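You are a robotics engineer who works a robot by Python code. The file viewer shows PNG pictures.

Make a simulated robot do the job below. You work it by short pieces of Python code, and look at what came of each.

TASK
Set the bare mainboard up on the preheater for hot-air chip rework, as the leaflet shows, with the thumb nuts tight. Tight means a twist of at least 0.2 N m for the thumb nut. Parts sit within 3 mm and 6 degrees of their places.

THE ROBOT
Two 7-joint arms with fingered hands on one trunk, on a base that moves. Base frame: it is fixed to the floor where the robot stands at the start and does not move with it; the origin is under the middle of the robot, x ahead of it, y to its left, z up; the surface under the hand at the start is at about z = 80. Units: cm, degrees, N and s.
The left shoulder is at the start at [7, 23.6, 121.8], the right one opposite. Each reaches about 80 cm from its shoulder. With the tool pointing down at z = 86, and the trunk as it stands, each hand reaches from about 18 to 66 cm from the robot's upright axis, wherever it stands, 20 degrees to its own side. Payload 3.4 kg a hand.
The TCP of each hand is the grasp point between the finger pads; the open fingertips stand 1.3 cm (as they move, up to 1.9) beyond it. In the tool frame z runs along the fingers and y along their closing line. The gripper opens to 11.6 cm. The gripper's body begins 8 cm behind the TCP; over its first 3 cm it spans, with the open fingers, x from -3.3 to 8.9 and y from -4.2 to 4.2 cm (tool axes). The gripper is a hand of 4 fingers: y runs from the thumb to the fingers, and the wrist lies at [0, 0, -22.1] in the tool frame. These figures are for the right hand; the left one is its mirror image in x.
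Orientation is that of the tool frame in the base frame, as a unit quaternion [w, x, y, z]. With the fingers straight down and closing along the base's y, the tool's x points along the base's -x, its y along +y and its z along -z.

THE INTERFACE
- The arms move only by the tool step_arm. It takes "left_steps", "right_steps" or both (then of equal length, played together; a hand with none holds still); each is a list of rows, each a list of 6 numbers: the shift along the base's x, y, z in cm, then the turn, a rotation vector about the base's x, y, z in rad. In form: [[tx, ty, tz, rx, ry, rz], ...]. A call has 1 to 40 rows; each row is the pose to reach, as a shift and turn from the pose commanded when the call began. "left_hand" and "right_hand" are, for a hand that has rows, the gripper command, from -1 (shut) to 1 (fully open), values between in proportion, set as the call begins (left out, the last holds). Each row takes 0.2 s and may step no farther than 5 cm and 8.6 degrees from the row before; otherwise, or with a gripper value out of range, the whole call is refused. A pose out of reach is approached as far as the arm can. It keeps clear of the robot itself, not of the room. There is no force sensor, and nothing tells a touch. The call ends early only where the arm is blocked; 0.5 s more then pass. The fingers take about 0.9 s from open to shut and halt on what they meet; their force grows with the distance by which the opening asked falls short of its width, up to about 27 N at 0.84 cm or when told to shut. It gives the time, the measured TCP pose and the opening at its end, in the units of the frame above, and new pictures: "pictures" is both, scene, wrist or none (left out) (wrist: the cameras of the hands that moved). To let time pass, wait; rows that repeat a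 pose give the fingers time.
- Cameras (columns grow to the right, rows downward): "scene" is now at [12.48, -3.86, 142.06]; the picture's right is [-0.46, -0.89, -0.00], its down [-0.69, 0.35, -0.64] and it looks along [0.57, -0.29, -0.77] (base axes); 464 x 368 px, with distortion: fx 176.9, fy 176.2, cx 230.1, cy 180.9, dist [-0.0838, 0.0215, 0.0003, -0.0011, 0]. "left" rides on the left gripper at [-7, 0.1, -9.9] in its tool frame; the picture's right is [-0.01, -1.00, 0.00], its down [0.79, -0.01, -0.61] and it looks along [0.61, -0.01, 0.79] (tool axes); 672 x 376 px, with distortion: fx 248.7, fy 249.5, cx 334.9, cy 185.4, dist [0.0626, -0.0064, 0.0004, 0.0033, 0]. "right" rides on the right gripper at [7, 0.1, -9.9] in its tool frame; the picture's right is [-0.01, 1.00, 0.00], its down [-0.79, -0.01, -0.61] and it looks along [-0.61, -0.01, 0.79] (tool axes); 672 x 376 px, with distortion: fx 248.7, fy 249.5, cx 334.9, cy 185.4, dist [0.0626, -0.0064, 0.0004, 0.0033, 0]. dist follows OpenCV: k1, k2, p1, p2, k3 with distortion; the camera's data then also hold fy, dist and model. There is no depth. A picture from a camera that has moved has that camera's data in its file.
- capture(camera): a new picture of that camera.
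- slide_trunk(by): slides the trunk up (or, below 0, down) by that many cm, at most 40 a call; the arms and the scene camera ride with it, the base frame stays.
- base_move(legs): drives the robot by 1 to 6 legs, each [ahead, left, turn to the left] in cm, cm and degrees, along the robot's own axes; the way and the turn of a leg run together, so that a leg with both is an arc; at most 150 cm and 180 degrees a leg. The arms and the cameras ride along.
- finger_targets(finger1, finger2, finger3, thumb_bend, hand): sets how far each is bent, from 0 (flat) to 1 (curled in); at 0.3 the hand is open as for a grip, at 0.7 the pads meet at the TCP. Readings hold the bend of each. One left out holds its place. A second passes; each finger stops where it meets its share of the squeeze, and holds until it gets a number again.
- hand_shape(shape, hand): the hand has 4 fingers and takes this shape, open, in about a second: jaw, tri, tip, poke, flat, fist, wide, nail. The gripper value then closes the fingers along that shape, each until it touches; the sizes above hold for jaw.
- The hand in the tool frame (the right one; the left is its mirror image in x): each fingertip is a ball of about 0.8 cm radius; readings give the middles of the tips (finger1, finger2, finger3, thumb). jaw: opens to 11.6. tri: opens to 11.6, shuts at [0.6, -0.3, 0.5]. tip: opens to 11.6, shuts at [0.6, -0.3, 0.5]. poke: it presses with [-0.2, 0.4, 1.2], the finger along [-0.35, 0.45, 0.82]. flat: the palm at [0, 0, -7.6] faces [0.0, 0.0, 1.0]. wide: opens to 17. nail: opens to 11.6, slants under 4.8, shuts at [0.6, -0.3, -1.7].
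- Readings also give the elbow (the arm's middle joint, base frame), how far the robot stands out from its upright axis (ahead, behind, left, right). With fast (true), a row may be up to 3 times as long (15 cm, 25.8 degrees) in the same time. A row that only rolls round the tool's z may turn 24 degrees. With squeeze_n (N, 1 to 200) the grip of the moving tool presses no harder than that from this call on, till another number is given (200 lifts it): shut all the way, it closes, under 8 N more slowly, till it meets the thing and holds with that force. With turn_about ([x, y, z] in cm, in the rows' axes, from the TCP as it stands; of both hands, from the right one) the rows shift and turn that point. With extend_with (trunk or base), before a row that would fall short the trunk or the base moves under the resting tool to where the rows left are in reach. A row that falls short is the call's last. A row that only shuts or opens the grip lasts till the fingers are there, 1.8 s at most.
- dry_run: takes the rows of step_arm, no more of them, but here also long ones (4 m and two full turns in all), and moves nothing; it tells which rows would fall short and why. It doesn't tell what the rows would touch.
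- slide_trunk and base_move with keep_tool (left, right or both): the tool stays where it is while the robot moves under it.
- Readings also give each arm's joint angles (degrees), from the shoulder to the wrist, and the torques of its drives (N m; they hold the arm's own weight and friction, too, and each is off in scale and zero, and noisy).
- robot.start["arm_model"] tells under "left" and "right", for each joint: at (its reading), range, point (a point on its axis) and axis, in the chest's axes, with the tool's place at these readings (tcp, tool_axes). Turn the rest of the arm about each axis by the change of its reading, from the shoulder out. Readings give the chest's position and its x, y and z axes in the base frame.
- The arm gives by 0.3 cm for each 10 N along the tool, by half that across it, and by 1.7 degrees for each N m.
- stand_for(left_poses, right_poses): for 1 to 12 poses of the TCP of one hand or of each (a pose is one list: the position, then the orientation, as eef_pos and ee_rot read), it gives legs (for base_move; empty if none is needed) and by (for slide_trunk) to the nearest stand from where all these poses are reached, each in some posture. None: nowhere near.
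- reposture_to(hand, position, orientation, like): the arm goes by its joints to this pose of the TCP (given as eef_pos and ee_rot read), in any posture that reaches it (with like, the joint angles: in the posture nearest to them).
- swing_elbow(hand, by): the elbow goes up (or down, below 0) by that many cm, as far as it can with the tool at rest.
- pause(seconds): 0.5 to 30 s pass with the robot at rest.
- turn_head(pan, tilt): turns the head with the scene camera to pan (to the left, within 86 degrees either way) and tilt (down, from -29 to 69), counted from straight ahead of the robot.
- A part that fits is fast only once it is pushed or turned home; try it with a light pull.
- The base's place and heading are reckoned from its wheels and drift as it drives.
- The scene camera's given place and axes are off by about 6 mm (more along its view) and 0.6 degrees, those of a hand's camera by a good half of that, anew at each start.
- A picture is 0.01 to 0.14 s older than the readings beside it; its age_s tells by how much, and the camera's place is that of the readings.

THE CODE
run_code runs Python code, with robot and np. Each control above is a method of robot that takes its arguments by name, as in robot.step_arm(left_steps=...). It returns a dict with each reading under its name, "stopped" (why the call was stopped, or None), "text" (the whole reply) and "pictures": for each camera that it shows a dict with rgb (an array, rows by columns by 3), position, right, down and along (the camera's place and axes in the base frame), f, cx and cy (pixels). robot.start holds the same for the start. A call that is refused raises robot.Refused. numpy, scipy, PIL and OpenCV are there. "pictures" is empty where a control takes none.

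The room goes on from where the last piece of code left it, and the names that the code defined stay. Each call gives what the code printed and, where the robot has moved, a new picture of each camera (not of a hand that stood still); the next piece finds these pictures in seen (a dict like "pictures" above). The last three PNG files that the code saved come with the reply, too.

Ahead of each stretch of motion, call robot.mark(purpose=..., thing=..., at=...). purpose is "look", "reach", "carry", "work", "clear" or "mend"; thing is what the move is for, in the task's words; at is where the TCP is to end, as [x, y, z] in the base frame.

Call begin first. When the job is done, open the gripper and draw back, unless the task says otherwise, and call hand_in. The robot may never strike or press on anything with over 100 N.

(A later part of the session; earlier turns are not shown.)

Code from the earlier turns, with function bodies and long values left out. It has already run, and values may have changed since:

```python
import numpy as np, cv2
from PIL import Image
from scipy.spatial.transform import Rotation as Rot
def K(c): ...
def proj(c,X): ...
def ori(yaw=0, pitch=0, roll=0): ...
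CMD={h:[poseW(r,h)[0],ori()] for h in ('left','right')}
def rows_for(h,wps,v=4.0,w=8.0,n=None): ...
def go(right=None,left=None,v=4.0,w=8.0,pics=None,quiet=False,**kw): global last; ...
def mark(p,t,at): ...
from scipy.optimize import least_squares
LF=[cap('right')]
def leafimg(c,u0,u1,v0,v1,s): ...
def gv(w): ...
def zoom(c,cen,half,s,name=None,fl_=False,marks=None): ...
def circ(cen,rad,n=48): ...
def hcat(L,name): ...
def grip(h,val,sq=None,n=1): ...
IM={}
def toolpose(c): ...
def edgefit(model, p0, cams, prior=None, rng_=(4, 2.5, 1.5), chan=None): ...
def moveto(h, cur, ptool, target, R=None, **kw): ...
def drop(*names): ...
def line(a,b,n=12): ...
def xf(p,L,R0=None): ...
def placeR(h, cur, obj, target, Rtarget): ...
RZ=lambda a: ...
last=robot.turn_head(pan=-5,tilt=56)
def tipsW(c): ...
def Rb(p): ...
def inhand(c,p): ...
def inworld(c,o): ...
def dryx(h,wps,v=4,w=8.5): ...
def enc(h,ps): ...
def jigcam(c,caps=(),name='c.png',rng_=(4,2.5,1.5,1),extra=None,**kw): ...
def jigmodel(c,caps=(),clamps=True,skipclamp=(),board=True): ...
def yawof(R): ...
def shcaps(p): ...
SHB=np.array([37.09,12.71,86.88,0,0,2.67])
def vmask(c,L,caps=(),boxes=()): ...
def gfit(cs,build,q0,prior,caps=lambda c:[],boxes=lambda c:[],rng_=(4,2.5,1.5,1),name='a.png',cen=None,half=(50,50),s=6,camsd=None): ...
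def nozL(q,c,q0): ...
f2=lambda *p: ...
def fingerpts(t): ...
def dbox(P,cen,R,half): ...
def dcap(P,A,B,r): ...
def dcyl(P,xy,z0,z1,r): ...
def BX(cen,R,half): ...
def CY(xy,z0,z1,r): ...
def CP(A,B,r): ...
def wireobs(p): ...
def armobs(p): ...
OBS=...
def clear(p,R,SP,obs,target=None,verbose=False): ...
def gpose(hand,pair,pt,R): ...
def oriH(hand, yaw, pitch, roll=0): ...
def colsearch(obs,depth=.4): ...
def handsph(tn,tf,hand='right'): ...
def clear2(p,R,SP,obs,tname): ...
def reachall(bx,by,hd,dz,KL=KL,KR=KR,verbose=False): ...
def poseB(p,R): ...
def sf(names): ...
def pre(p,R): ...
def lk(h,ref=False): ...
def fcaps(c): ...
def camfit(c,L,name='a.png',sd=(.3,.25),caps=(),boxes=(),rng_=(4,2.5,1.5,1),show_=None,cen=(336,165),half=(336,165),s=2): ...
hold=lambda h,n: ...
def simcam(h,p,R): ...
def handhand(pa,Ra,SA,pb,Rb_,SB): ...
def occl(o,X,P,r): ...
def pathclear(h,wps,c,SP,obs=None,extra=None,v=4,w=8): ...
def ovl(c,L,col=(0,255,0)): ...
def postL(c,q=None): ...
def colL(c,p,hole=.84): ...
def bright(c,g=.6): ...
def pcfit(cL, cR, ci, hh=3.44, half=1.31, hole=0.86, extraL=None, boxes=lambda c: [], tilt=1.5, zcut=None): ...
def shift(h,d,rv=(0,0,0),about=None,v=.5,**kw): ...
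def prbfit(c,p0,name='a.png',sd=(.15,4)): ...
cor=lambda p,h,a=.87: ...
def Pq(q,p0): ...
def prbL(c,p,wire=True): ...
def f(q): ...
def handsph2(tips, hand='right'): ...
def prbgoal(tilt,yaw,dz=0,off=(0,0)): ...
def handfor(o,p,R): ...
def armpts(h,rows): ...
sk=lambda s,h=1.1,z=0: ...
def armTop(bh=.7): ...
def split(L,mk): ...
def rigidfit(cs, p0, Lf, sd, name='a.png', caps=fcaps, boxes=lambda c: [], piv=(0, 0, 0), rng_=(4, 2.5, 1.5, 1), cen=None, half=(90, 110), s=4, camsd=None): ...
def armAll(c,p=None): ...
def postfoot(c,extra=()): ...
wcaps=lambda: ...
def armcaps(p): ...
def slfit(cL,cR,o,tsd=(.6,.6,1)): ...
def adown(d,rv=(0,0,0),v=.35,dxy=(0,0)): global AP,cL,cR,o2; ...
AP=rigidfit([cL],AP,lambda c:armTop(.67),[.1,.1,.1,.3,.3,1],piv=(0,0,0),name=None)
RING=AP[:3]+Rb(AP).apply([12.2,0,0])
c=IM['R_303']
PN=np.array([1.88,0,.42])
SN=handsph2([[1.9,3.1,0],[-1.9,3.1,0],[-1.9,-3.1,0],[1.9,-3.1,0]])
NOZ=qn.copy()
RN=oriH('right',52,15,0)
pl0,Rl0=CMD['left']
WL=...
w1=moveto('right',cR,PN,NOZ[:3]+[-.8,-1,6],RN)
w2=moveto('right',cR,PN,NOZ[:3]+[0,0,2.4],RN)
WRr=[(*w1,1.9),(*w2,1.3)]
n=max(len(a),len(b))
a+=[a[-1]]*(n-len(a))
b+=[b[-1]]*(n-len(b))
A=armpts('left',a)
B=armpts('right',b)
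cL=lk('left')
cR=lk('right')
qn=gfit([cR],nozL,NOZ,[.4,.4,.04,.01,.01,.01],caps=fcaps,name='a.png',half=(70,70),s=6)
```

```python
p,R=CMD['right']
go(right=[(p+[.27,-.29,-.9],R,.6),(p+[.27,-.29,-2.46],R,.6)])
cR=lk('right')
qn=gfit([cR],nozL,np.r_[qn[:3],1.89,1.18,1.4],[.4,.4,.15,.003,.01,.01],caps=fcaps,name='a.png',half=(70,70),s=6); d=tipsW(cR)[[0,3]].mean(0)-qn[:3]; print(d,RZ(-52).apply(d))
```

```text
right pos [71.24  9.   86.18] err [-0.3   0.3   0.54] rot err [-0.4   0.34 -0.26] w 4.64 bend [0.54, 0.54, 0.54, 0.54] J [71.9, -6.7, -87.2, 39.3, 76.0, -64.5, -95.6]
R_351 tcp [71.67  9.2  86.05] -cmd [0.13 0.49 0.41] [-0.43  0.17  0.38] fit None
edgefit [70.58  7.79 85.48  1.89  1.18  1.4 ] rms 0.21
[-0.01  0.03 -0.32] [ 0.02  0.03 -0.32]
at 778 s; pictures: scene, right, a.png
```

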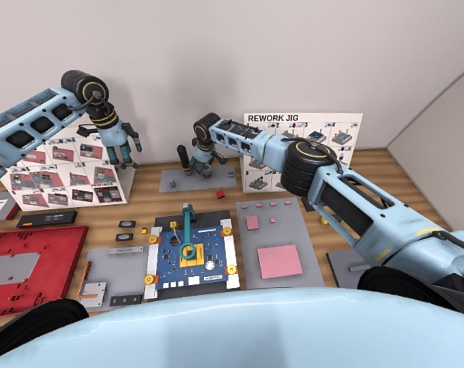

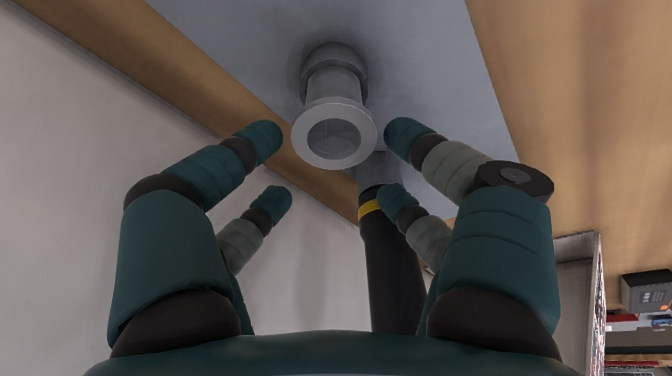

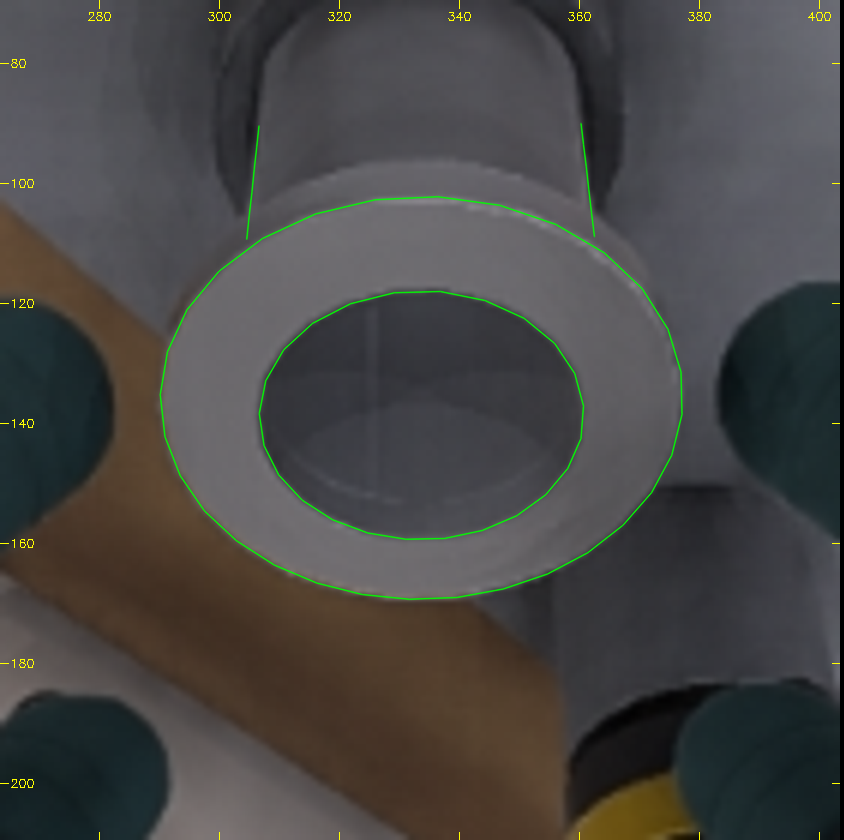

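```python
grip('right',-1,10,n=6); cR=lk('right')
def nozM(c,p=None):
    return [circ([0,0,0],1.89,36),circ([0,0,0],1.18,30)]
NP=rigidfit([cR],np.r_[qn[:3],0,0,0],nozM,[.3,.3,.2,1,1,.01],name=None,caps=lambda c:[]); ON=inhand(cR,NP); print(NP,ON[0])
mark('carry','nozzle',RING+[1,1.5,7.5]); drop('noz'); OBS.pop('noz',None)
p,R=CMD['right']
go(right=[(p+[0,0,2.4],R,.8),(p+[-.3,-.3,4],R,1.6)])
cR=lk('right'); NP=rigidfit([cR],inworld(cR,ON),nozM,[.3,.3,.2,3,3,.01],name='a.png',caps=lambda c:[],half=(70,80),s=6); o=inhand(cR,NP); print(NP,o[0],cR['tips'])
```

```text
right pos [71.23  9.17 86.17] err [-0.32  0.47  0.53] rot err [-0.4   0.34 -0.26] w 1.84 bend [0.63, 0.72, 0.7, 0.6] J [71.9, -6.1, -87.2, 40.4, 75.8, -64.6, -95.1]
[[1.86, 1.85, 0.36], [-1.87, 0.32, 0.38], [-1.81, -0.67, 0.37], [1.85, -1.86, 0.29]]
R_352 tcp [71.68  9.19 86.16] -cmd [0.13 0.48 0.52] [-0.46  0.22  0.42] fit None
edgefit [70.55  7.76 85.41  0.23 -0.11  0.  ] rms 0.25
[70.55  7.76 85.41  0.23 -0.11  0.  ] [1.95 0.01 0.27]
right pos [71.    8.49 90.07] err [-0.24  0.08  0.43] rot err [-0.35  0.24 -0.27] w 1.81 bend [0.63, 0.72, 0.7, 0.6] J [75.3, -1.8, -85.5, 49.0, 75.7, -69.2, -91.2]
R_353 tcp [71.48  8.81 90.16] -cmd [0.23 0.41 0.52] [-0.36  0.18  0.41] fit None
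edgefit [70.31  7.3  89.47  0.6   0.14  0.  ] rms 0.25
[70.31  7.3  89.47  0.93 -0.01 -0.01] [ 2.02 -0.01  0.18] [[1.86, 1.85, 0.36], [-1.89, 0.35, 0.59], [-1.83, -0.7, 0.5], [1.85, -1.86, 0.29]]
at 783 s; pictures: scene, right, a.png
```

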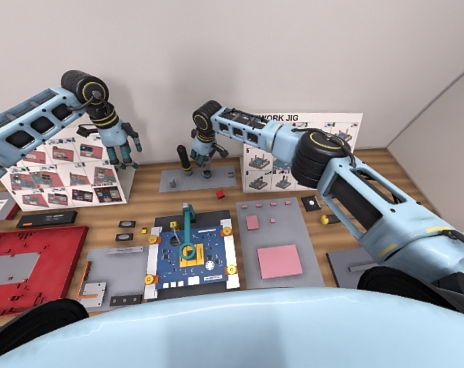

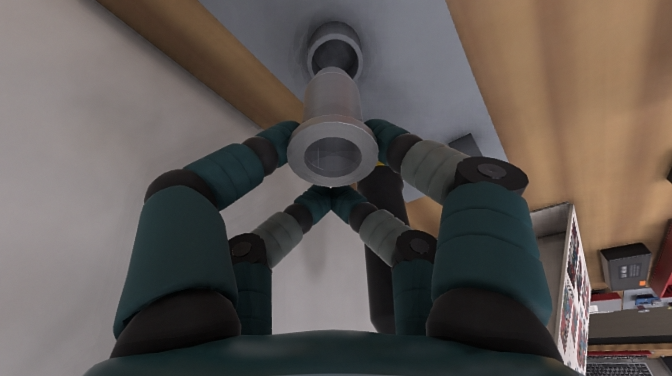

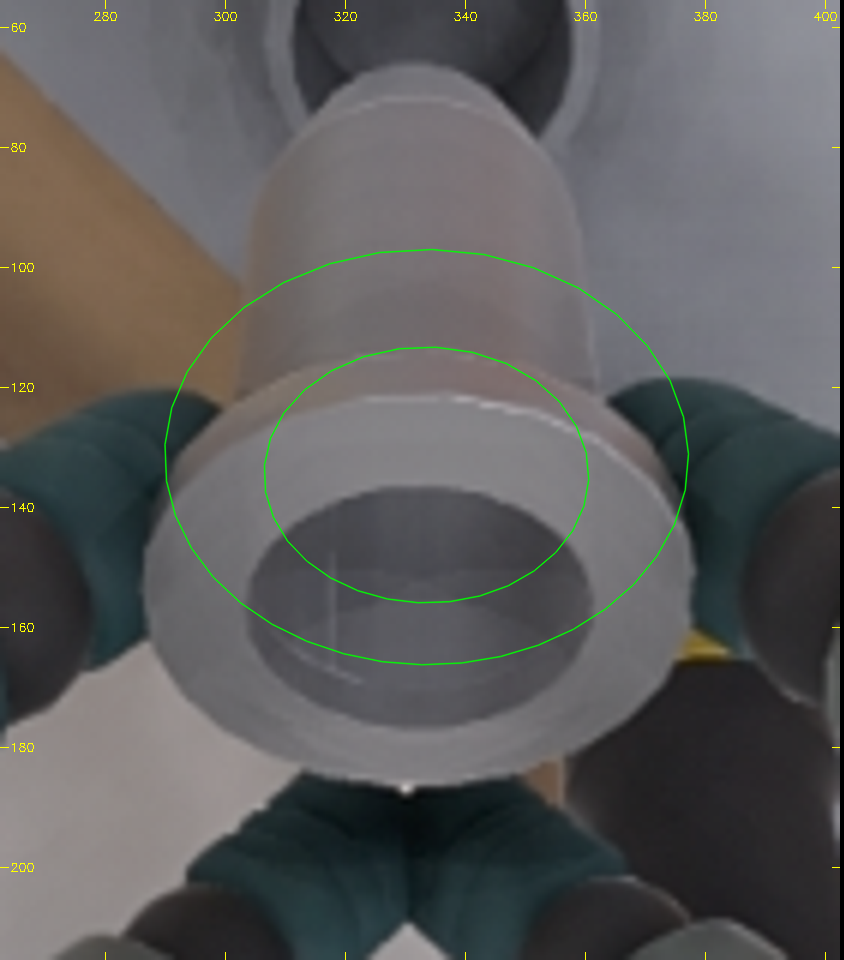

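```python
def sil(c,p,z0,z1,r0,r1=None,n=8):
    r1=r0 if r1 is None else r1; v=Rb(p).inv().apply(np.array(c['position'])-p[:3]); a=np.arctan2(v[1],v[0]); b=np.arccos(min(1,r0/np.hypot(*v[:2])))
    return [line([r0*np.cos(a+s*b),r0*np.sin(a+s*b),z0],[r1*np.cos(a+s*b),r1*np.sin(a+s*b),z1],n) for s in(1,-1)]
def arc(c,p,z,r,w=1.1,n=16):
    v=Rb(p).inv().apply(np.array(c['position'])-p[:3]); a=np.arctan2(v[1],v[0])+np.linspace(-w,w,n); return np.c_[r*np.cos(a),r*np.sin(a),np.full(n,z)]
p0=inworld(cR,(np.array([1.75,-.03,-.55]),ON[1]))
def nozM(c,p): return [circ([0,0,0],1.89,36),circ([0,0,0],1.18,30),arc(c,p,-.4,1.89,.9)]+sil(c,p,-1.9,-3.6,1.4)
NP=rigidfit([cR],p0,lambda c:nozM(c,p0),[.3,.3,.3,3,3,.01],name=None,caps=lambda c:[],rng_=(6,4,2.5,1.5,1)); ON=inhand(cR,NP); print(NP,ON[0])
zoom(bright(cR,.8),(333,125),(60,70),8,'a.png',marks=ovl(cR,xf(NP,nozM(cR,NP)))+ovl(cR,xf(NP,[arc(cR,NP,-4.0,1.4),arc(cR,NP,-5.42,.9)]),(255,0,0)))
```

```text
edgefit [70.36  7.3  90.65  3.07 -3.77  0.  ] rms 0.42
[70.36  7.3  90.65  3.4  -3.92  0.  ] [ 1.7  -0.05 -0.95]
a.png origin 273 55 scale 8
at 783 s; pictures: a.png
```

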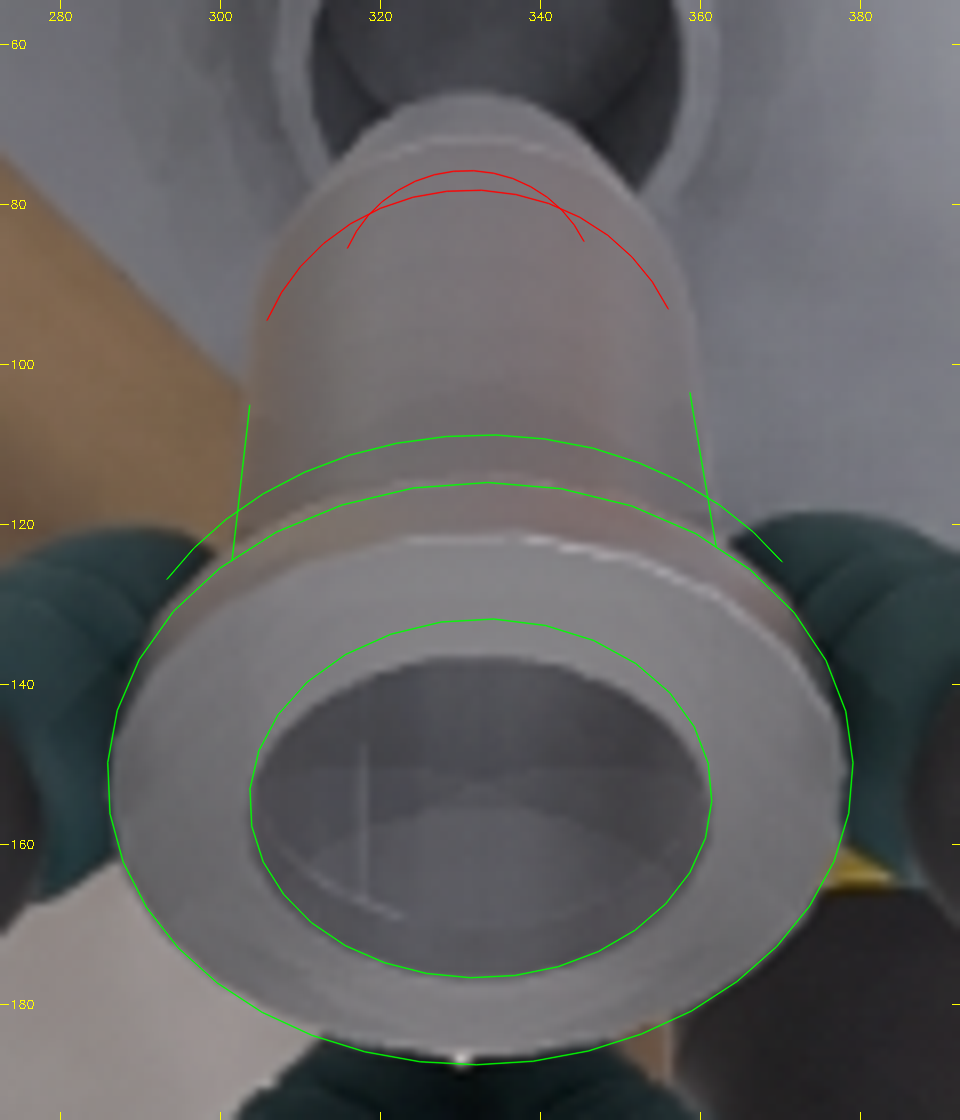

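```python
def ext(c,p,r,z=0):
    uv=proj(c,xf(p,[circ([0,0,z],r,180)])[0]); return np.r_[uv[:,1].min(),uv[:,1].max(),uv[:,0].min(),uv[:,0].max()]
def f(q):
    p=Pq(np.r_[q,0],p0); return np.r_[(ext(cR,p,1.89)-[121.3,186.3,286.2,378.2])/.4,(ext(cR,p,1.18)-[136.3,176.7,303.5,361.2])/.4,q[3:5]/4]
s=least_squares(f,np.r_[p0[:3],0,0],diff_step=1e-4); p1=Pq(np.r_[s.x,0],p0); print(p1,s.fun.round(1))
NP=rigidfit([cR],p1,lambda c:nozM(c,p1),[.3,.3,.3,3,3,.01],name=None,caps=lambda c:[],rng_=(1.5,1)); ON=inhand(cR,NP); print(NP,ON[0])
zoom(bright(cR,.8),(333,125),(60,70),8,'a.png',marks=ovl(cR,xf(NP,nozM(cR,NP)))+ovl(cR,xf(NP,[arc(cR,NP,-4.0,1.4),arc(cR,NP,-5.42,.9)]),(255,0,0)))
zoom(bright(IM['R_352'],.8),(333,125),(60,90),6,'b.png')
```

```text
[70.46  7.4  90.64 -0.6  -0.05 -0.  ] [-0.6 -0.1 -0.2  0.5  0.7 -0.   0.5 -0.8 -0.2  0. ]
edgefit [70.44  7.39 90.67  0.17 -0.28 -0.  ] rms 0.23
[70.44  7.39 90.67 -0.44 -0.33 -0.01] [ 1.57 -0.06 -0.94]
a.png origin 273 55 scale 8
b.png origin 273 35 scale 6
at 783 s; pictures: a.png, b.png
```

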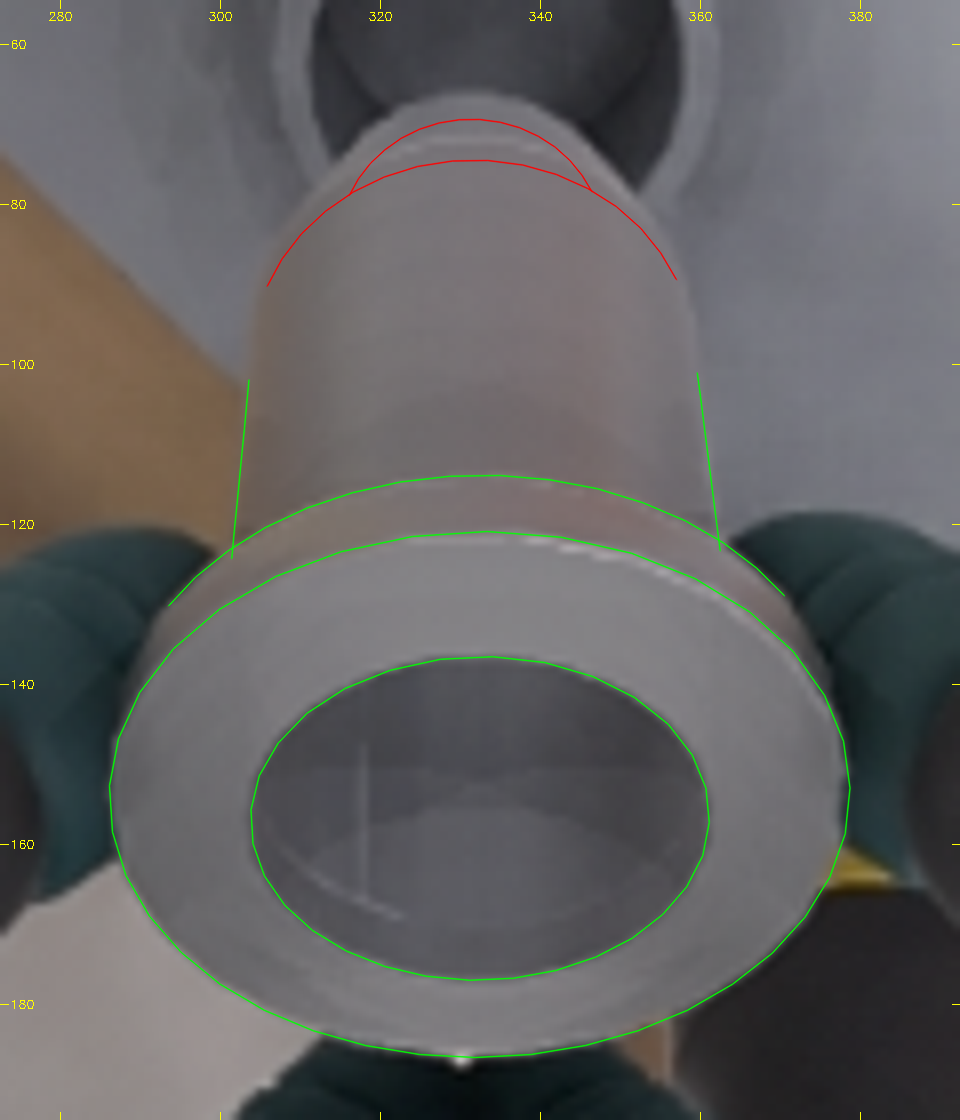

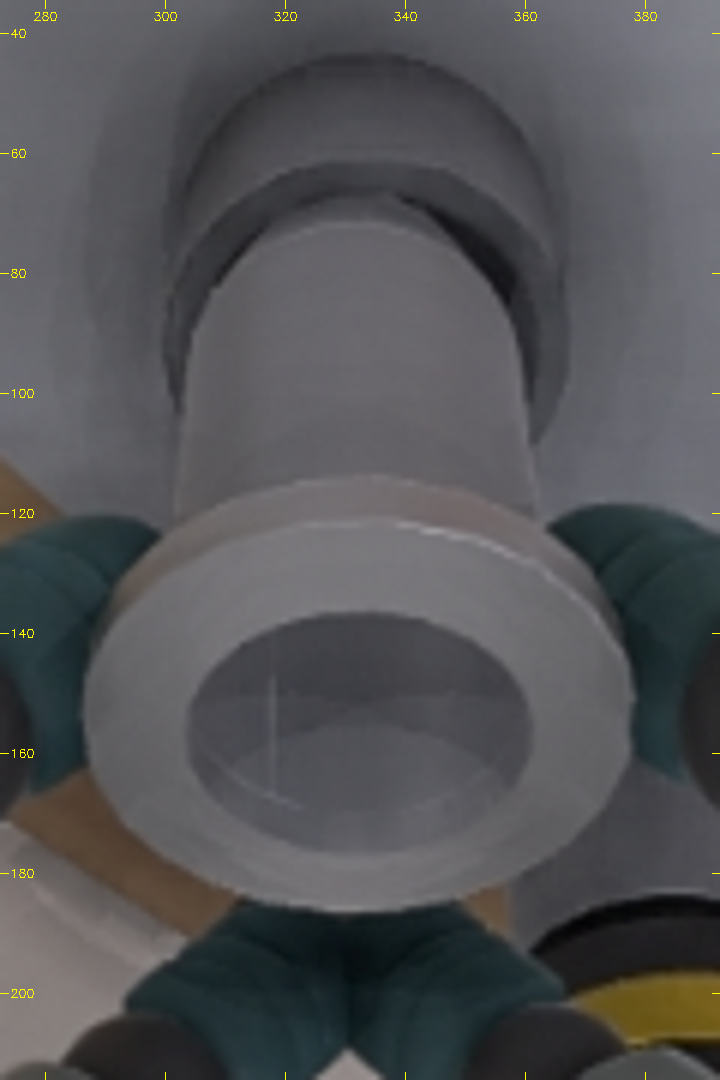

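```python
ON=(ON[0],toolpose(cR)[1].inv()*Rot.from_rotvec(np.radians([-.2,-.15,0])))
SNc=handsph2(cR['tips']); nozS=np.array([[*(ON[0]+ON[1].apply([0,0,-z])),r,0] for z,r in((.2,1.9),(2,1.4),(3.5,1.4),(4.5,.95))])
g=placeR('right',cR,ON,RING+[0,0,5.42+.9],RZ(-5)); pr0,Rr0=CMD['right']; print(g[0],yawof(g[1]))
WRr=[(pr0+[-3,-2,5],Rr0,2.5),(np.array([55,4.5,101]),Rr0,3.4),(np.array([43,8,101]),g[1],3.4),(g[0]+[.6,-.7,.8],g[1],2.4),(*g,1.2)]
pathclear('right',WRr,cR,SNc,extra=nozS); dryx('right',WRr+[(g[0]-[0,0,5],g[1])])
PNL=np.array([-1.88,0,.45]); RW=ori(90)
wW=moveto('left',cL,PNL,[72.3,16.1,98.3],RW); WL=[CMD['left']]*6+[(*wW,2.2)]; SW=handsph2([[-1.9,2.8,0],[1.9,2.8,0],[1.9,-2.8,0],[-1.9,-2.8,0]],'left')
pathclear('left',WL,cL,SW); dryx('left',[wW,(wW[0]-[0,0,6],wW[1]),(wW[0]+[0,0,2],wW[1])])
a=rows_for('left',WL); b=rows_for('right',WRr); n=max(len(a),len(b)); a+=[a[-1]]*(n-len(a)); b+=[b[-1]]*(n-len(b))
A=armpts('left',a); B=armpts('right',b); print([float(np.linalg.norm(x[:,None]-y[None],axis=2).min().round(1)) for x,y in zip(A,B)])
```

```text
[38.01 13.67 98.61] 46.499183753827225
right 17 [(3.42, 'wand', 2), (4.52, 'wand', 12), (5.56, 'wand', 12), (7.12, 'leafR', 1), (7.89, 'leafR', 1), (9, None), (8.73, 'post', 11), (8.49, 'post', 11), (7.11, 'post', 0), (5.88, 'post', 12), (5.48, 'post', 12), (5.7, 'arm', 0), (3.83, 'arm', 0), (2.28, 'arm', 0), (1.62, 'arm', 0), (1.22, 'arm', 0), (0.82, 'arm', 0)]
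19 every row is in reach
left 14 [(5.05, 'leafL', 4), (5.05, 'leafL', 4), (5.05, 'leafL', 4), (5.05, 'leafL', 4), (5.05, 'leafL', 4), (5.05, 'leafL', 4), (4.99, 'leafL', 4), (5.67, 'leafL', 4), (5.0, 'wand', 12), (3.08, 'wand', 12), (1.58, 'wand', 12), (1.21, 'wand', 12), (1.18, 'wand', 12), (1.19, 'wand', 11)]
9 every row is in reach
[23.7, 23.9, 24.2, 24.0, 24.2, 24.8, 24.1, 24.1, 24.1, 24.9, 26.7, 28.5, 26.9, 24.9, 24.6, 24.5, 24.5]
at 783 s; pictures: scene
```

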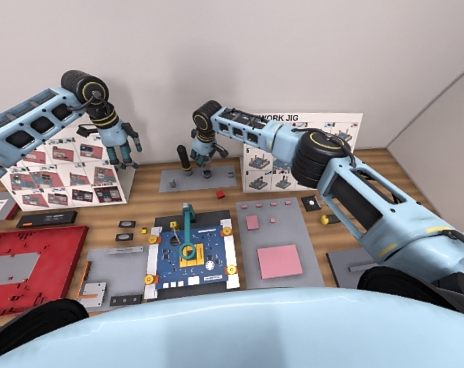

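```python
go(left=WL,right=WRr,left_hand=gv(4.0))
cL=lk('left'); cR=lk('right'); p0=inworld(cR,ON)
NP=rigidfit([cR],p0,lambda c:nozM(c,p0),[.1,.1,.1,1,1,.01],name=None,caps=lambda c:[],rng_=(2,1.5,1)); print(NP,inhand(cR,NP)[0]-ON[0])
zoom(bright(cR,.8),(336,130),(336,130),2,'a.png',marks=ovl(cR,xf(NP,nozM(cR,NP)))+ovl(cR,xf(AP,armTop(.67)),(255,0,255))+ovl(cR,jigmodel(cR,shcaps(SHB))))
zoom(bright(cR,.8),(333,80),(70,60),8,'b.png',marks=ovl(cR,xf(AP,armTop(.67)),(255,0,255)))
```

```text
right pos [37.88 14.02 99.14] err [-0.13  0.34  0.53] rot err [-0.39  0.2  -0.4 ] w 1.8 bend [0.63, 0.72, 0.7, 0.6] J [83.1, -0.5, -89.5, 120.6, 70.1, -89.4, -16.8]
left pos [72.09 13.89 98.7 ] err [-0.1   0.16 -0.32] rot err [-0.11 -0.56  0.1 ] w 3.92 bend [0.56, 0.56, 0.56, 0.56] J [84.6, 17.5, -82.3, 58.5, -98.1, 92.1, 40.6]
L_354 tcp [72.32 14.18 98.59] -cmd [ 0.13  0.45 -0.43] [ 0.03 -0.41  1.  ] fit None
R_355 tcp [38.2  13.88 99.24] -cmd [0.19 0.21 0.63] [-0.26  0.29  0.46] fit None
edgefit [37.05 12.57 99.76 -0.9   0.57  0.  ] rms 0.26
[37.05 12.57 99.76 -0.84  0.62 -4.96] [-0.02  0.   -0.01]
a.png origin 0 0 scale 2
b.png origin 263 20 scale 8
at 788 s; pictures: scene, right, left, a.png, b.png
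```

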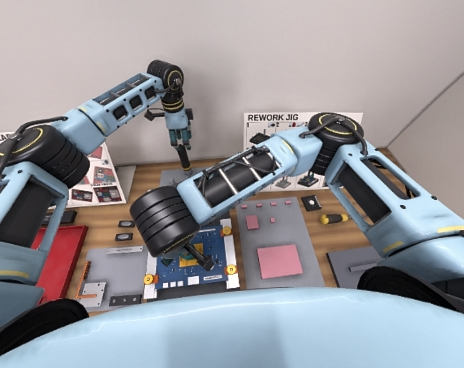

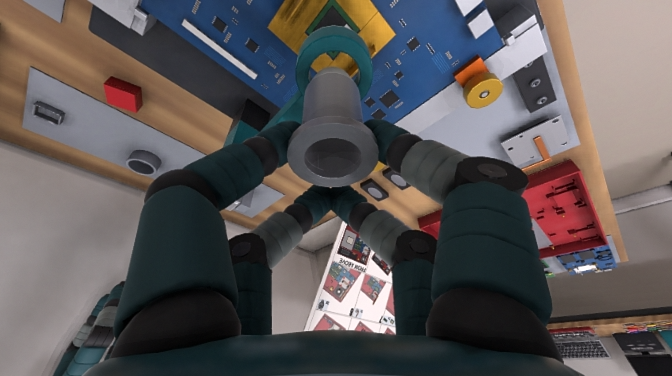

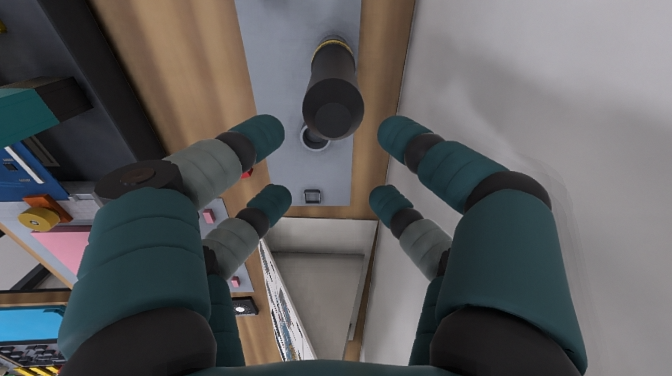

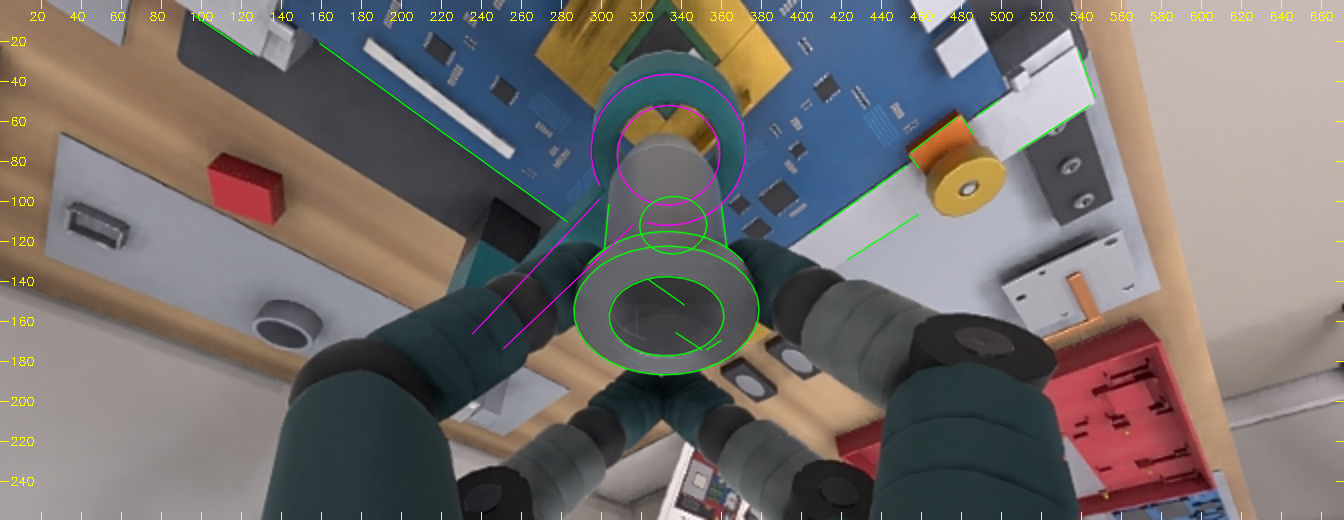

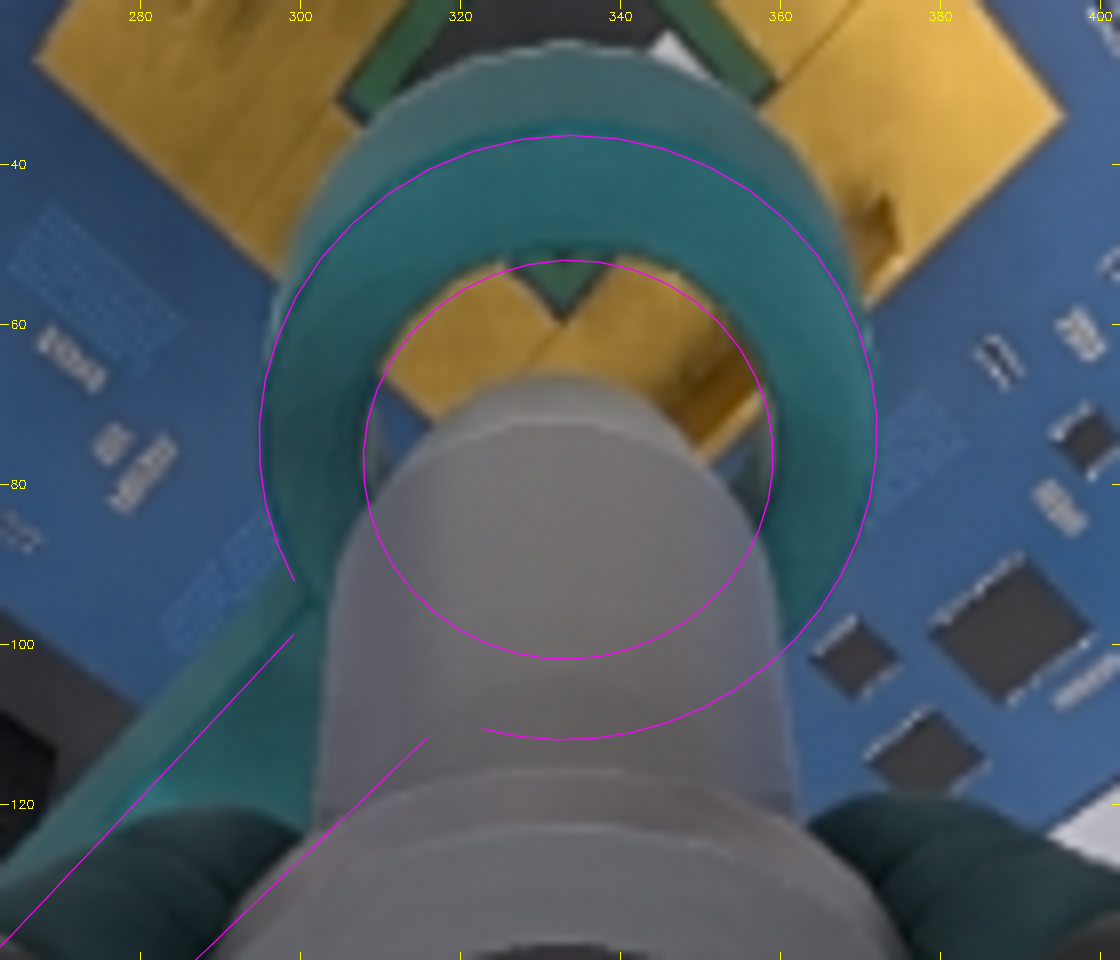

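```python
c=IM['R_352']; pu=inworld(c,ON); pu[3:5]=0
for z in (-4.1,-4.2,-4.3,-4.4): print(z,proj(c,xf(pu,[arc(c,pu,z,1.4,n=41)])[0])[:,1].min())
def nozM(c,p): return [circ([0,0,0],1.89,36),circ([0,0,0],1.18,30),arc(c,p,-.4,1.89,.9),arc(c,p,-4.25,1.4,.6,10)]+sil(c,p,-1.9,-3.9,1.4)
def ringfit(c,NP):
    L=xf(AP,armTop(.67)[:2]); L=split(L,vmask(c,L,fcaps(c)+[(NP[:3],NP[:3]+Rb(NP).apply([0,0,-4.4]),1.55),(NP[:3],NP[:3]-[0,0,.3],2.05)]))
    q=edgefit(lambda q,c_:[l+q for l in L],[0,0,0],[c],prior=[.3,.3,.04],rng_=(3,2,1.5,1)); return RING+q,[l+q for l in L]
def nzstate():
    global NP
    p0=inworld(cR,ON); NP=rigidfit([cR],p0,lambda c:nozM(c,p0),[.1,.1,.1,1.5,1.5,.01],name=None,caps=lambda c:[],rng_=(2,1.5,1))
    rg,L=ringfit(cR,NP); ax=Rb(NP).apply([0,0,1]); print('top - ring',NP[:3]-rg,'shoulder - ring',NP[:3]-4.25*ax-rg,'axis',np.degrees(ax[:2]),'in hand',inhand(cR,NP)[0]-ON[0])
    zoom(bright(cR,.8),(333,110),(70,90),6,'b.png',marks=ovl(cR,L,(255,0,255))+ovl(cR,xf(NP,nozM(cR,NP)))); return rg
rg=nzstate()
def wandM(c,p): return sil(c,p,-1.6,-9.5,1.56,n=16)+[circ([0,0,0],.9,20)]
WP=np.array([72.52,15.91,96.45,0,0,0.])
zoom(bright(cL,.6),(333,90),(60,70),8,'a.png',marks=ovl(cL,xf(WP,wandM(cL,WP)+[arc(cL,WP,-1.4,1.56,3.1,40),arc(cL,WP,-12.2,1.68)])))
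```

```text
-4.1 73.59994680967023
-4.2 72.47754008888745
-4.3 71.36613195609799
-4.4 70.26555638106846
edgefit [37.04 12.55 99.79 -1.32  0.96  0.  ] rms 0.27
edgefit [-0.07 -0.05  0.01] rms 0.23
top - ring [ 0.02 -0.15  6.46] shoulder - ring [-0.05 -0.24  2.21] axis [1.04 1.23] in hand [-0.01  0.   -0.04]
b.png origin 263 20 scale 6
a.png origin 273 20 scale 8
at 788 s; pictures: b.png, a.png
```

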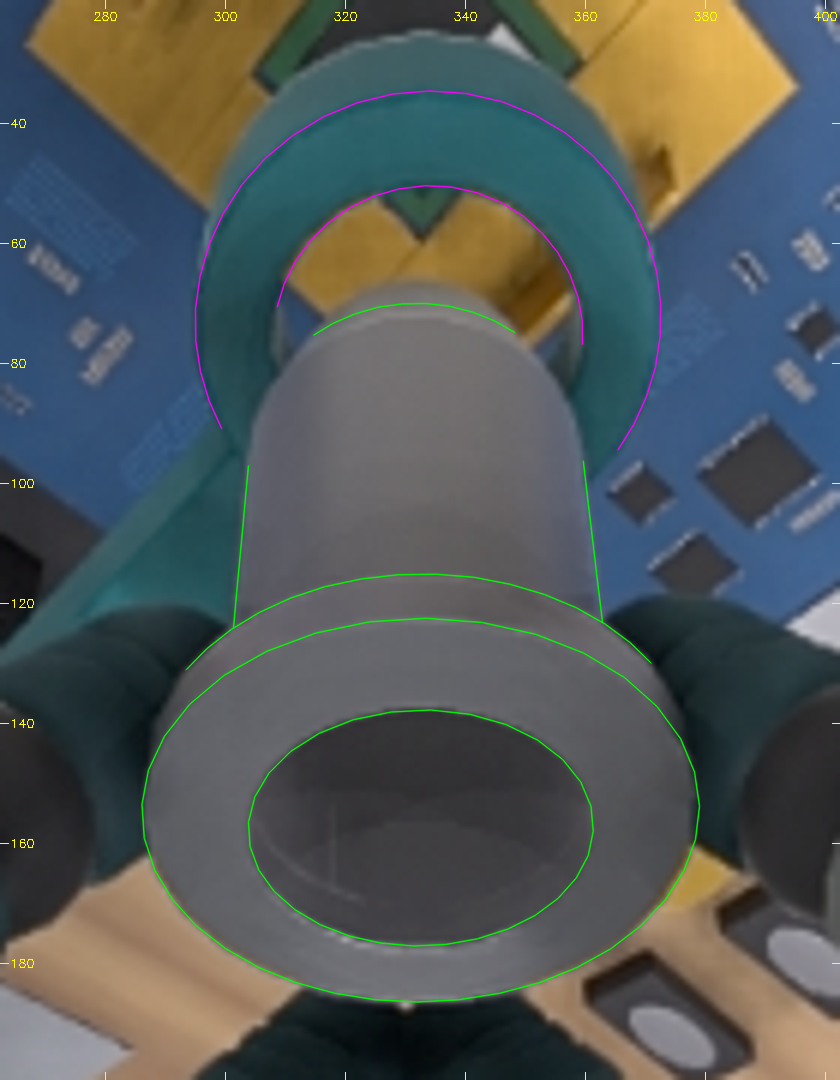

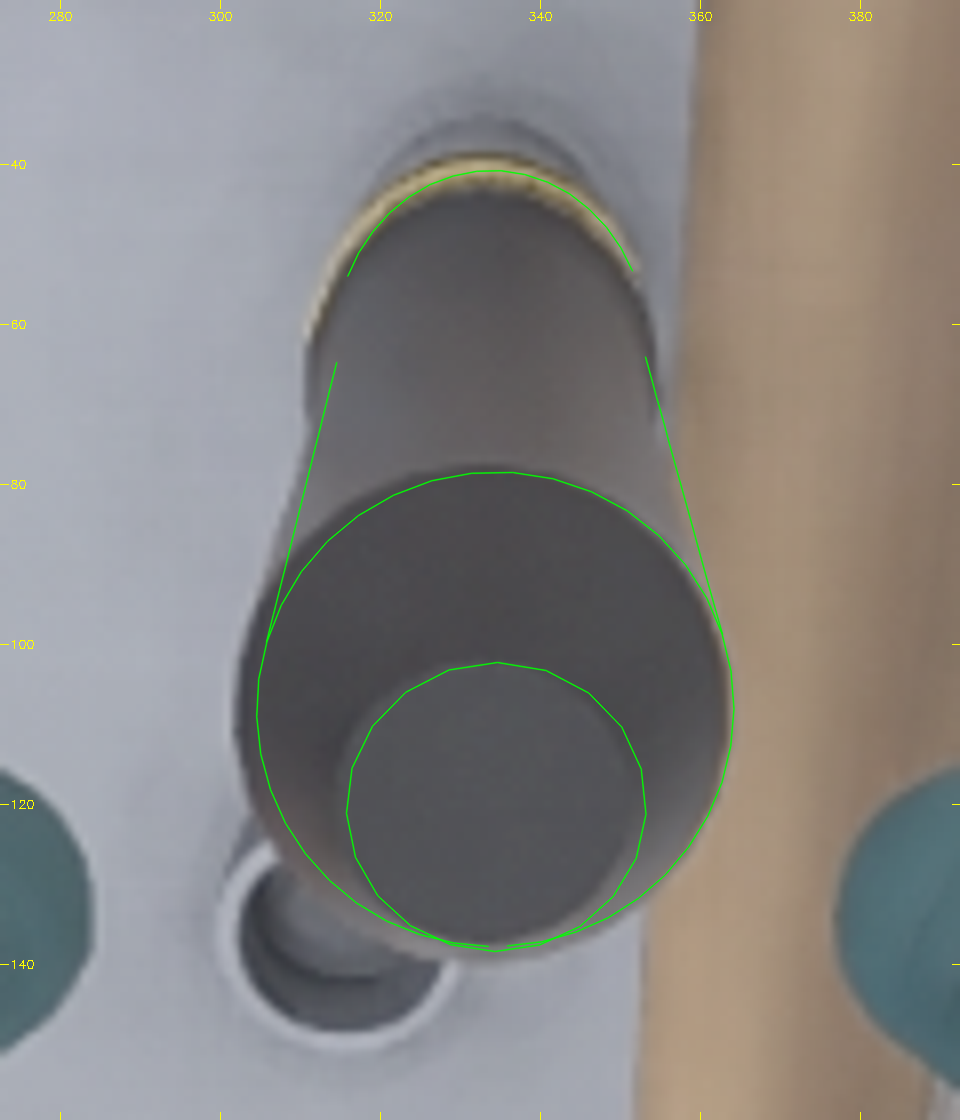

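```python
def nozM(c,p): return [circ([0,0,0],1.89,36),circ([0,0,0],1.18,30),arc(c,p,-.4,1.89,.9),arc(c,p,-4.3,1.4,.6,10)]+sil(c,p,-1.9,-3.9,1.4)
qw=edgefit(lambda q,c:xf([q[0],q[1],96.45,0,0,0],[arc(c,WP,-1.4,q[2],3.1,40)]+sil(c,WP,-2.5,-8.5,q[3],n=10)+[arc(c,WP,-12.7,1.7,1.2)]),[72.45,15.91,1.6,1.56],[cL],prior=[.3,.3,.1,.1],rng_=(3,2,1.5,1))
WP[:2]=qw[:2]
w1=moveto('left',cL,PNL,[qw[0],qw[1],96.9],RW); w2=moveto('left',cL,PNL,[qw[0],qw[1],94.6],RW); print(w1[0]-CMD['left'][0])
ON=inhand(cR,NP); p,R=CMD['right']; Q=Rot.from_rotvec(np.radians([.7,-.6,0])); a=R.apply(ON[0]+ON[1].apply([0,0,-4.3]))
go(right=[(p+[.04,.21,-.5]+a-Q.apply(a),Q*R,.6),(p+[.04,.21,-1.8]+a-Q.apply(a),Q*R,.45)],left=[(*w1,.7),(*w2,.8)])
cL=lk('left'); cR=lk('right'); rg=nzstate(); print(last['right_joint torques'])
qw=edgefit(lambda q,c:xf([q[0],q[1],96.45,0,0,0],[arc(c,WP,-1.4,qw[2],3.1,40)]+sil(c,WP,-2.5,-8.5,qw[3],n=10)+[arc(c,WP,-12.7,1.7,1.2)]),qw,[cL],prior=[.3,.3,.01,.01],rng_=(4,3,2,1.5,1))
WP[:2]=qw[:2]; print(tipsW(cL)[[0,3]].mean(0)-WP[:3])
zoom(bright(cL,.6),(333,120),(80,90),5,'a.png',marks=ovl(cL,xf(WP,[arc(cL,WP,-1.4,qw[2],3.1,40)]+sil(cL,WP,-2.5,-8.5,qw[3],n=10)+[arc(cL,WP,-12.7,1.7,1.2)])))
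```

```text
edgefit [72.43 15.87  1.63  1.59] rms 0.35
[ 0.11 -0.19 -1.24]
right pos [37.76 14.19 97.42] err [-0.25  0.35  0.58] rot err [-0.53  0.44 -0.24] w 1.8 bend [0.63, 0.72, 0.7, 0.6] J [81.9, -0.4, -92.5, 120.8, 66.7, -87.6, -15.9]
left pos [72.2  13.74 95.07] err [-0.11  0.2  -0.41] rot err [-0.22 -0.18  0.28] w 3.92 bend [0.56, 0.56, 0.56, 0.56] J [81.5, 16.0, -83.3, 55.3, -98.9, 88.7, 39.1]
L_356 tcp [72.58 14.05 95.06] -cmd [ 0.27  0.51 -0.42] [-0.31 -0.13  1.09] fit None
R_357 tcp [38.05 14.1  97.48] -cmd [0.05 0.26 0.64] [-0.36  0.27  0.47] fit None
edgefit [36.85 12.73 98.05 -0.84  0.78 -0.  ] rms 0.32
edgefit [-0.13  0.07  0.  ] rms 0.18
top - ring [-0.1  -0.1   4.73] shoulder - ring [-0.19 -0.2   0.48] axis [1.21 1.47] in hand [ 0.03  0.   -0.06]
b.png origin 263 20 scale 6
[9.35, -1.91, 5.94, 0.9, -0.24, 0.09, 0.03]
edgefit [72.51 15.92  1.63  1.59] rms 0.36
[ 0.05  0.02 -1.87]
a.png origin 253 30 scale 5
at 789 s; pictures: scene, right, left, b.png, a.png
```

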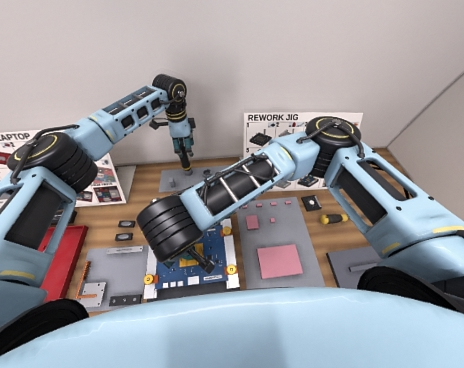

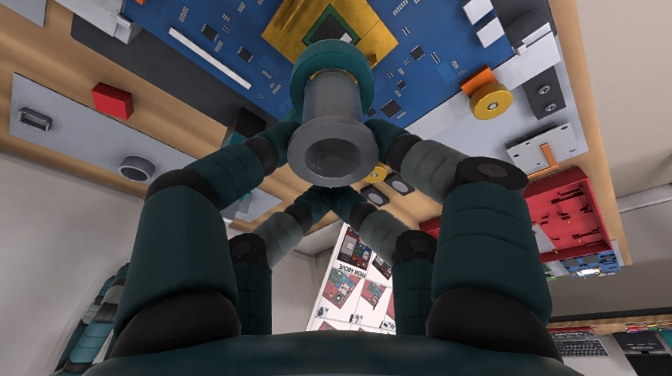

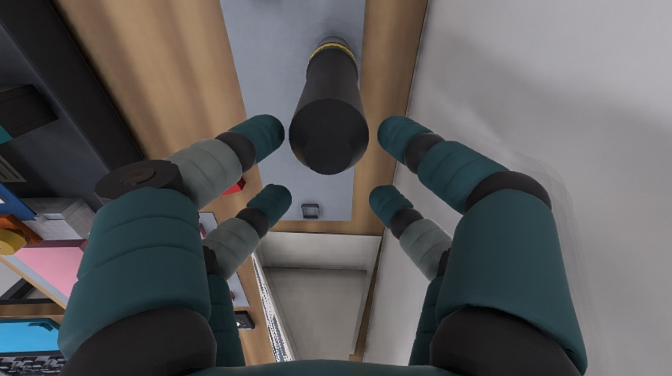

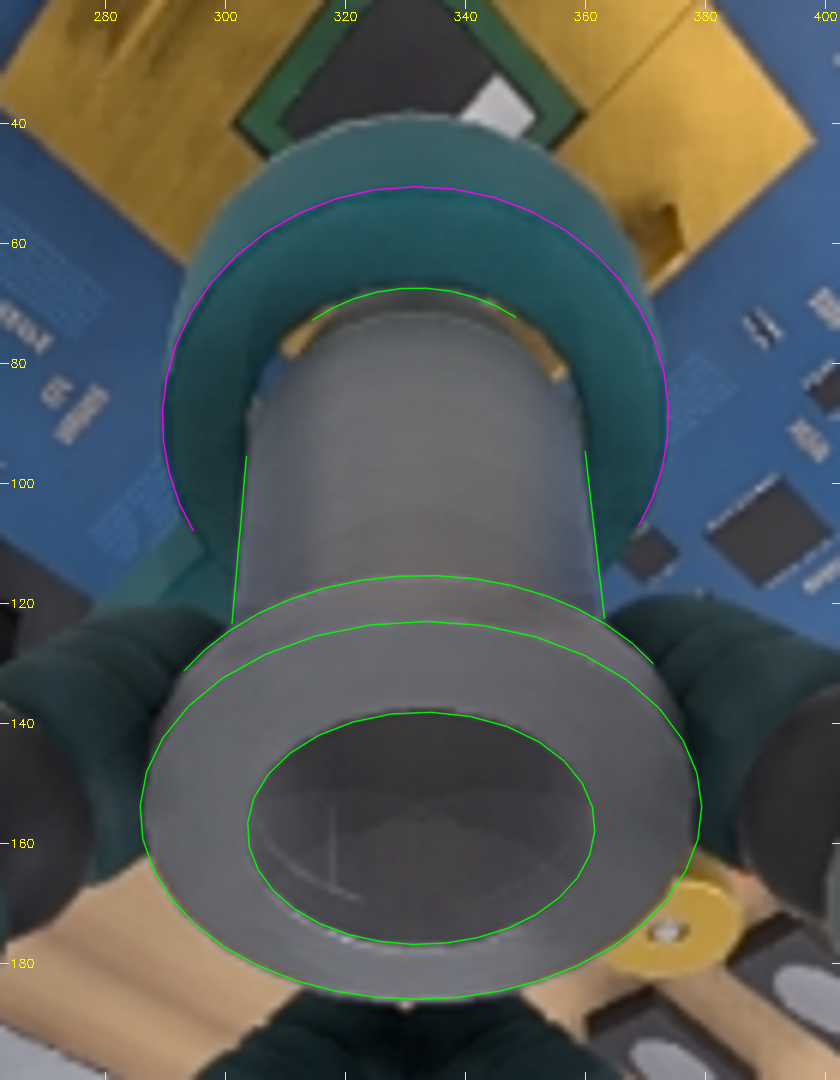

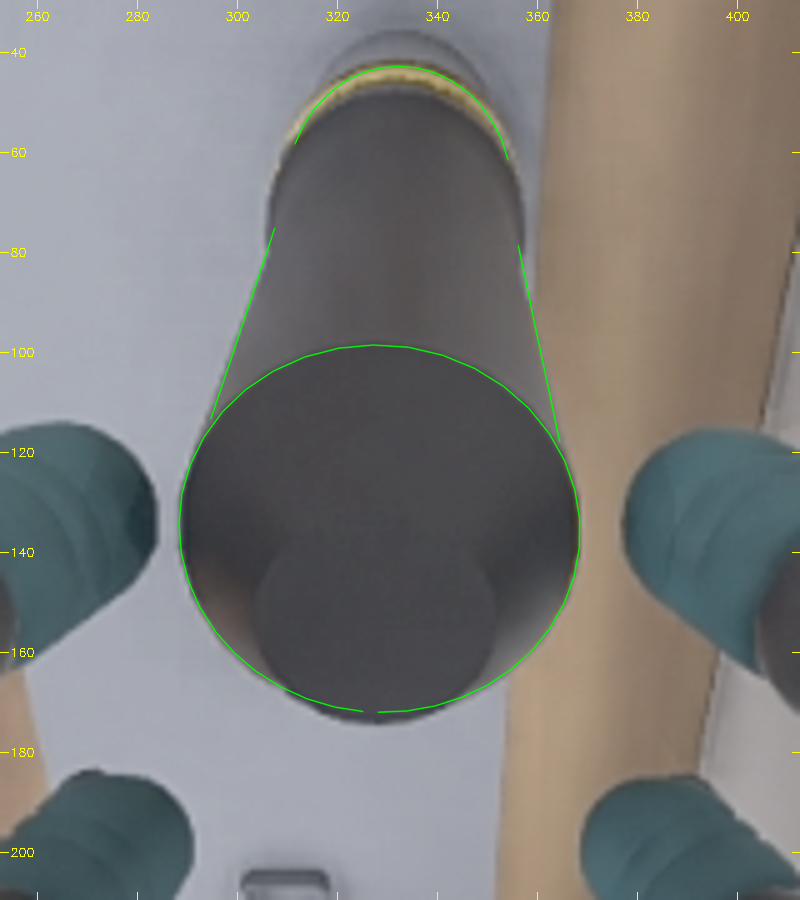

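```python
p,R=CMD['right']; pl_,Rl=CMD['left']
go(right=[(p+[.06,.07,-.4],R,.4),(p+[.06,.07,-2.1],R,.43)],left=[(pl_+[-.06,0,-2.1],Rl,.5)])
cL=lk('left'); cR=lk('right')
def nozM(c,p): return [circ([0,0,0],1.89,36),circ([0,0,0],1.18,30),arc(c,p,-.4,1.89,.9)]+sil(c,p,-1.7,-2.4,1.4,n=4)
ON=(ON[0],toolpose(cR)[1].inv()*RZ(-5)); rg=nzstate(); print(last['right_joint torques'],cR['tips'])
qw=edgefit(lambda q,c:xf([q[0],q[1],96.45,0,0,0],[arc(c,WP,-1.4,qw[2],3.1,40)]+sil(c,WP,-2.5,-8.5,qw[3],n=10)+[arc(c,WP,-12.7,1.7,1.2)]),qw,[cL],prior=[.3,.3,.01,.01],rng_=(4,3,2,1.5,1))
WP[:2]=qw[:2]; print(tipsW(cL)[[0,3]].mean(0)-WP[:3])
zoom(bright(cL,.6),(333,130),(80,100),5,'a.png',marks=ovl(cL,xf(WP,[arc(cL,WP,-1.4,qw[2],3.1,40)]+sil(cL,WP,-2.5,-8.5,qw[3],n=10)+[arc(cL,WP,-12.7,1.7,1.2)])))
```

```text
right pos [37.82 14.14 95.25] err [-0.25  0.23  0.51] rot err [-0.38  0.39 -0.23] w 1.55 bend [0.63, 0.72, 0.7, 0.61] J [80.3, -0.2, -95.5, 120.0, 63.9, -85.6, -15.9]
left pos [72.29 13.82 92.94] err [ 0.05  0.28 -0.44] rot err [-0.38 -0.19  0.12] w 3.92 bend [0.56, 0.56, 0.56, 0.56] J [79.6, 15.7, -84.0, 54.1, -99.6, 86.5, 38.3]
L_358 tcp [72.59 14.19 93.05] -cmd [ 0.35  0.65 -0.33] [-0.19 -0.24  1.1 ] fit None
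R_359 tcp [38.17 13.87 95.43] -cmd [ 0.1  -0.04  0.69] [-0.42  0.38  0.41] fit None
edgefit [37.04 12.6  95.94 -0.85  1.25  0.  ] rms 0.32
edgefit [-0.05 -0.21 -0.  ] rms 0.24
top - ring [0.02 0.06 2.63] shoulder - ring [-0.08 -0.   -1.62] axis [1.25 0.85] in hand [-0.07  0.01  0.03]
b.png origin 263 20 scale 6
[9.11, -0.66, 5.27, 1.09, -0.39, -0.04, 0.02] [[1.86, 1.85, 0.36], [-1.89, 0.35, 0.59], [-1.83, -0.7, 0.5], [1.93, -1.83, 0.3]]
edgefit [72.5  15.85  1.63  1.59] rms 0.37
[ 0.08  0.24 -3.88]
a.png origin 253 30 scale 5
at 791 s; pictures: scene, right, left, b.png, a.png
```

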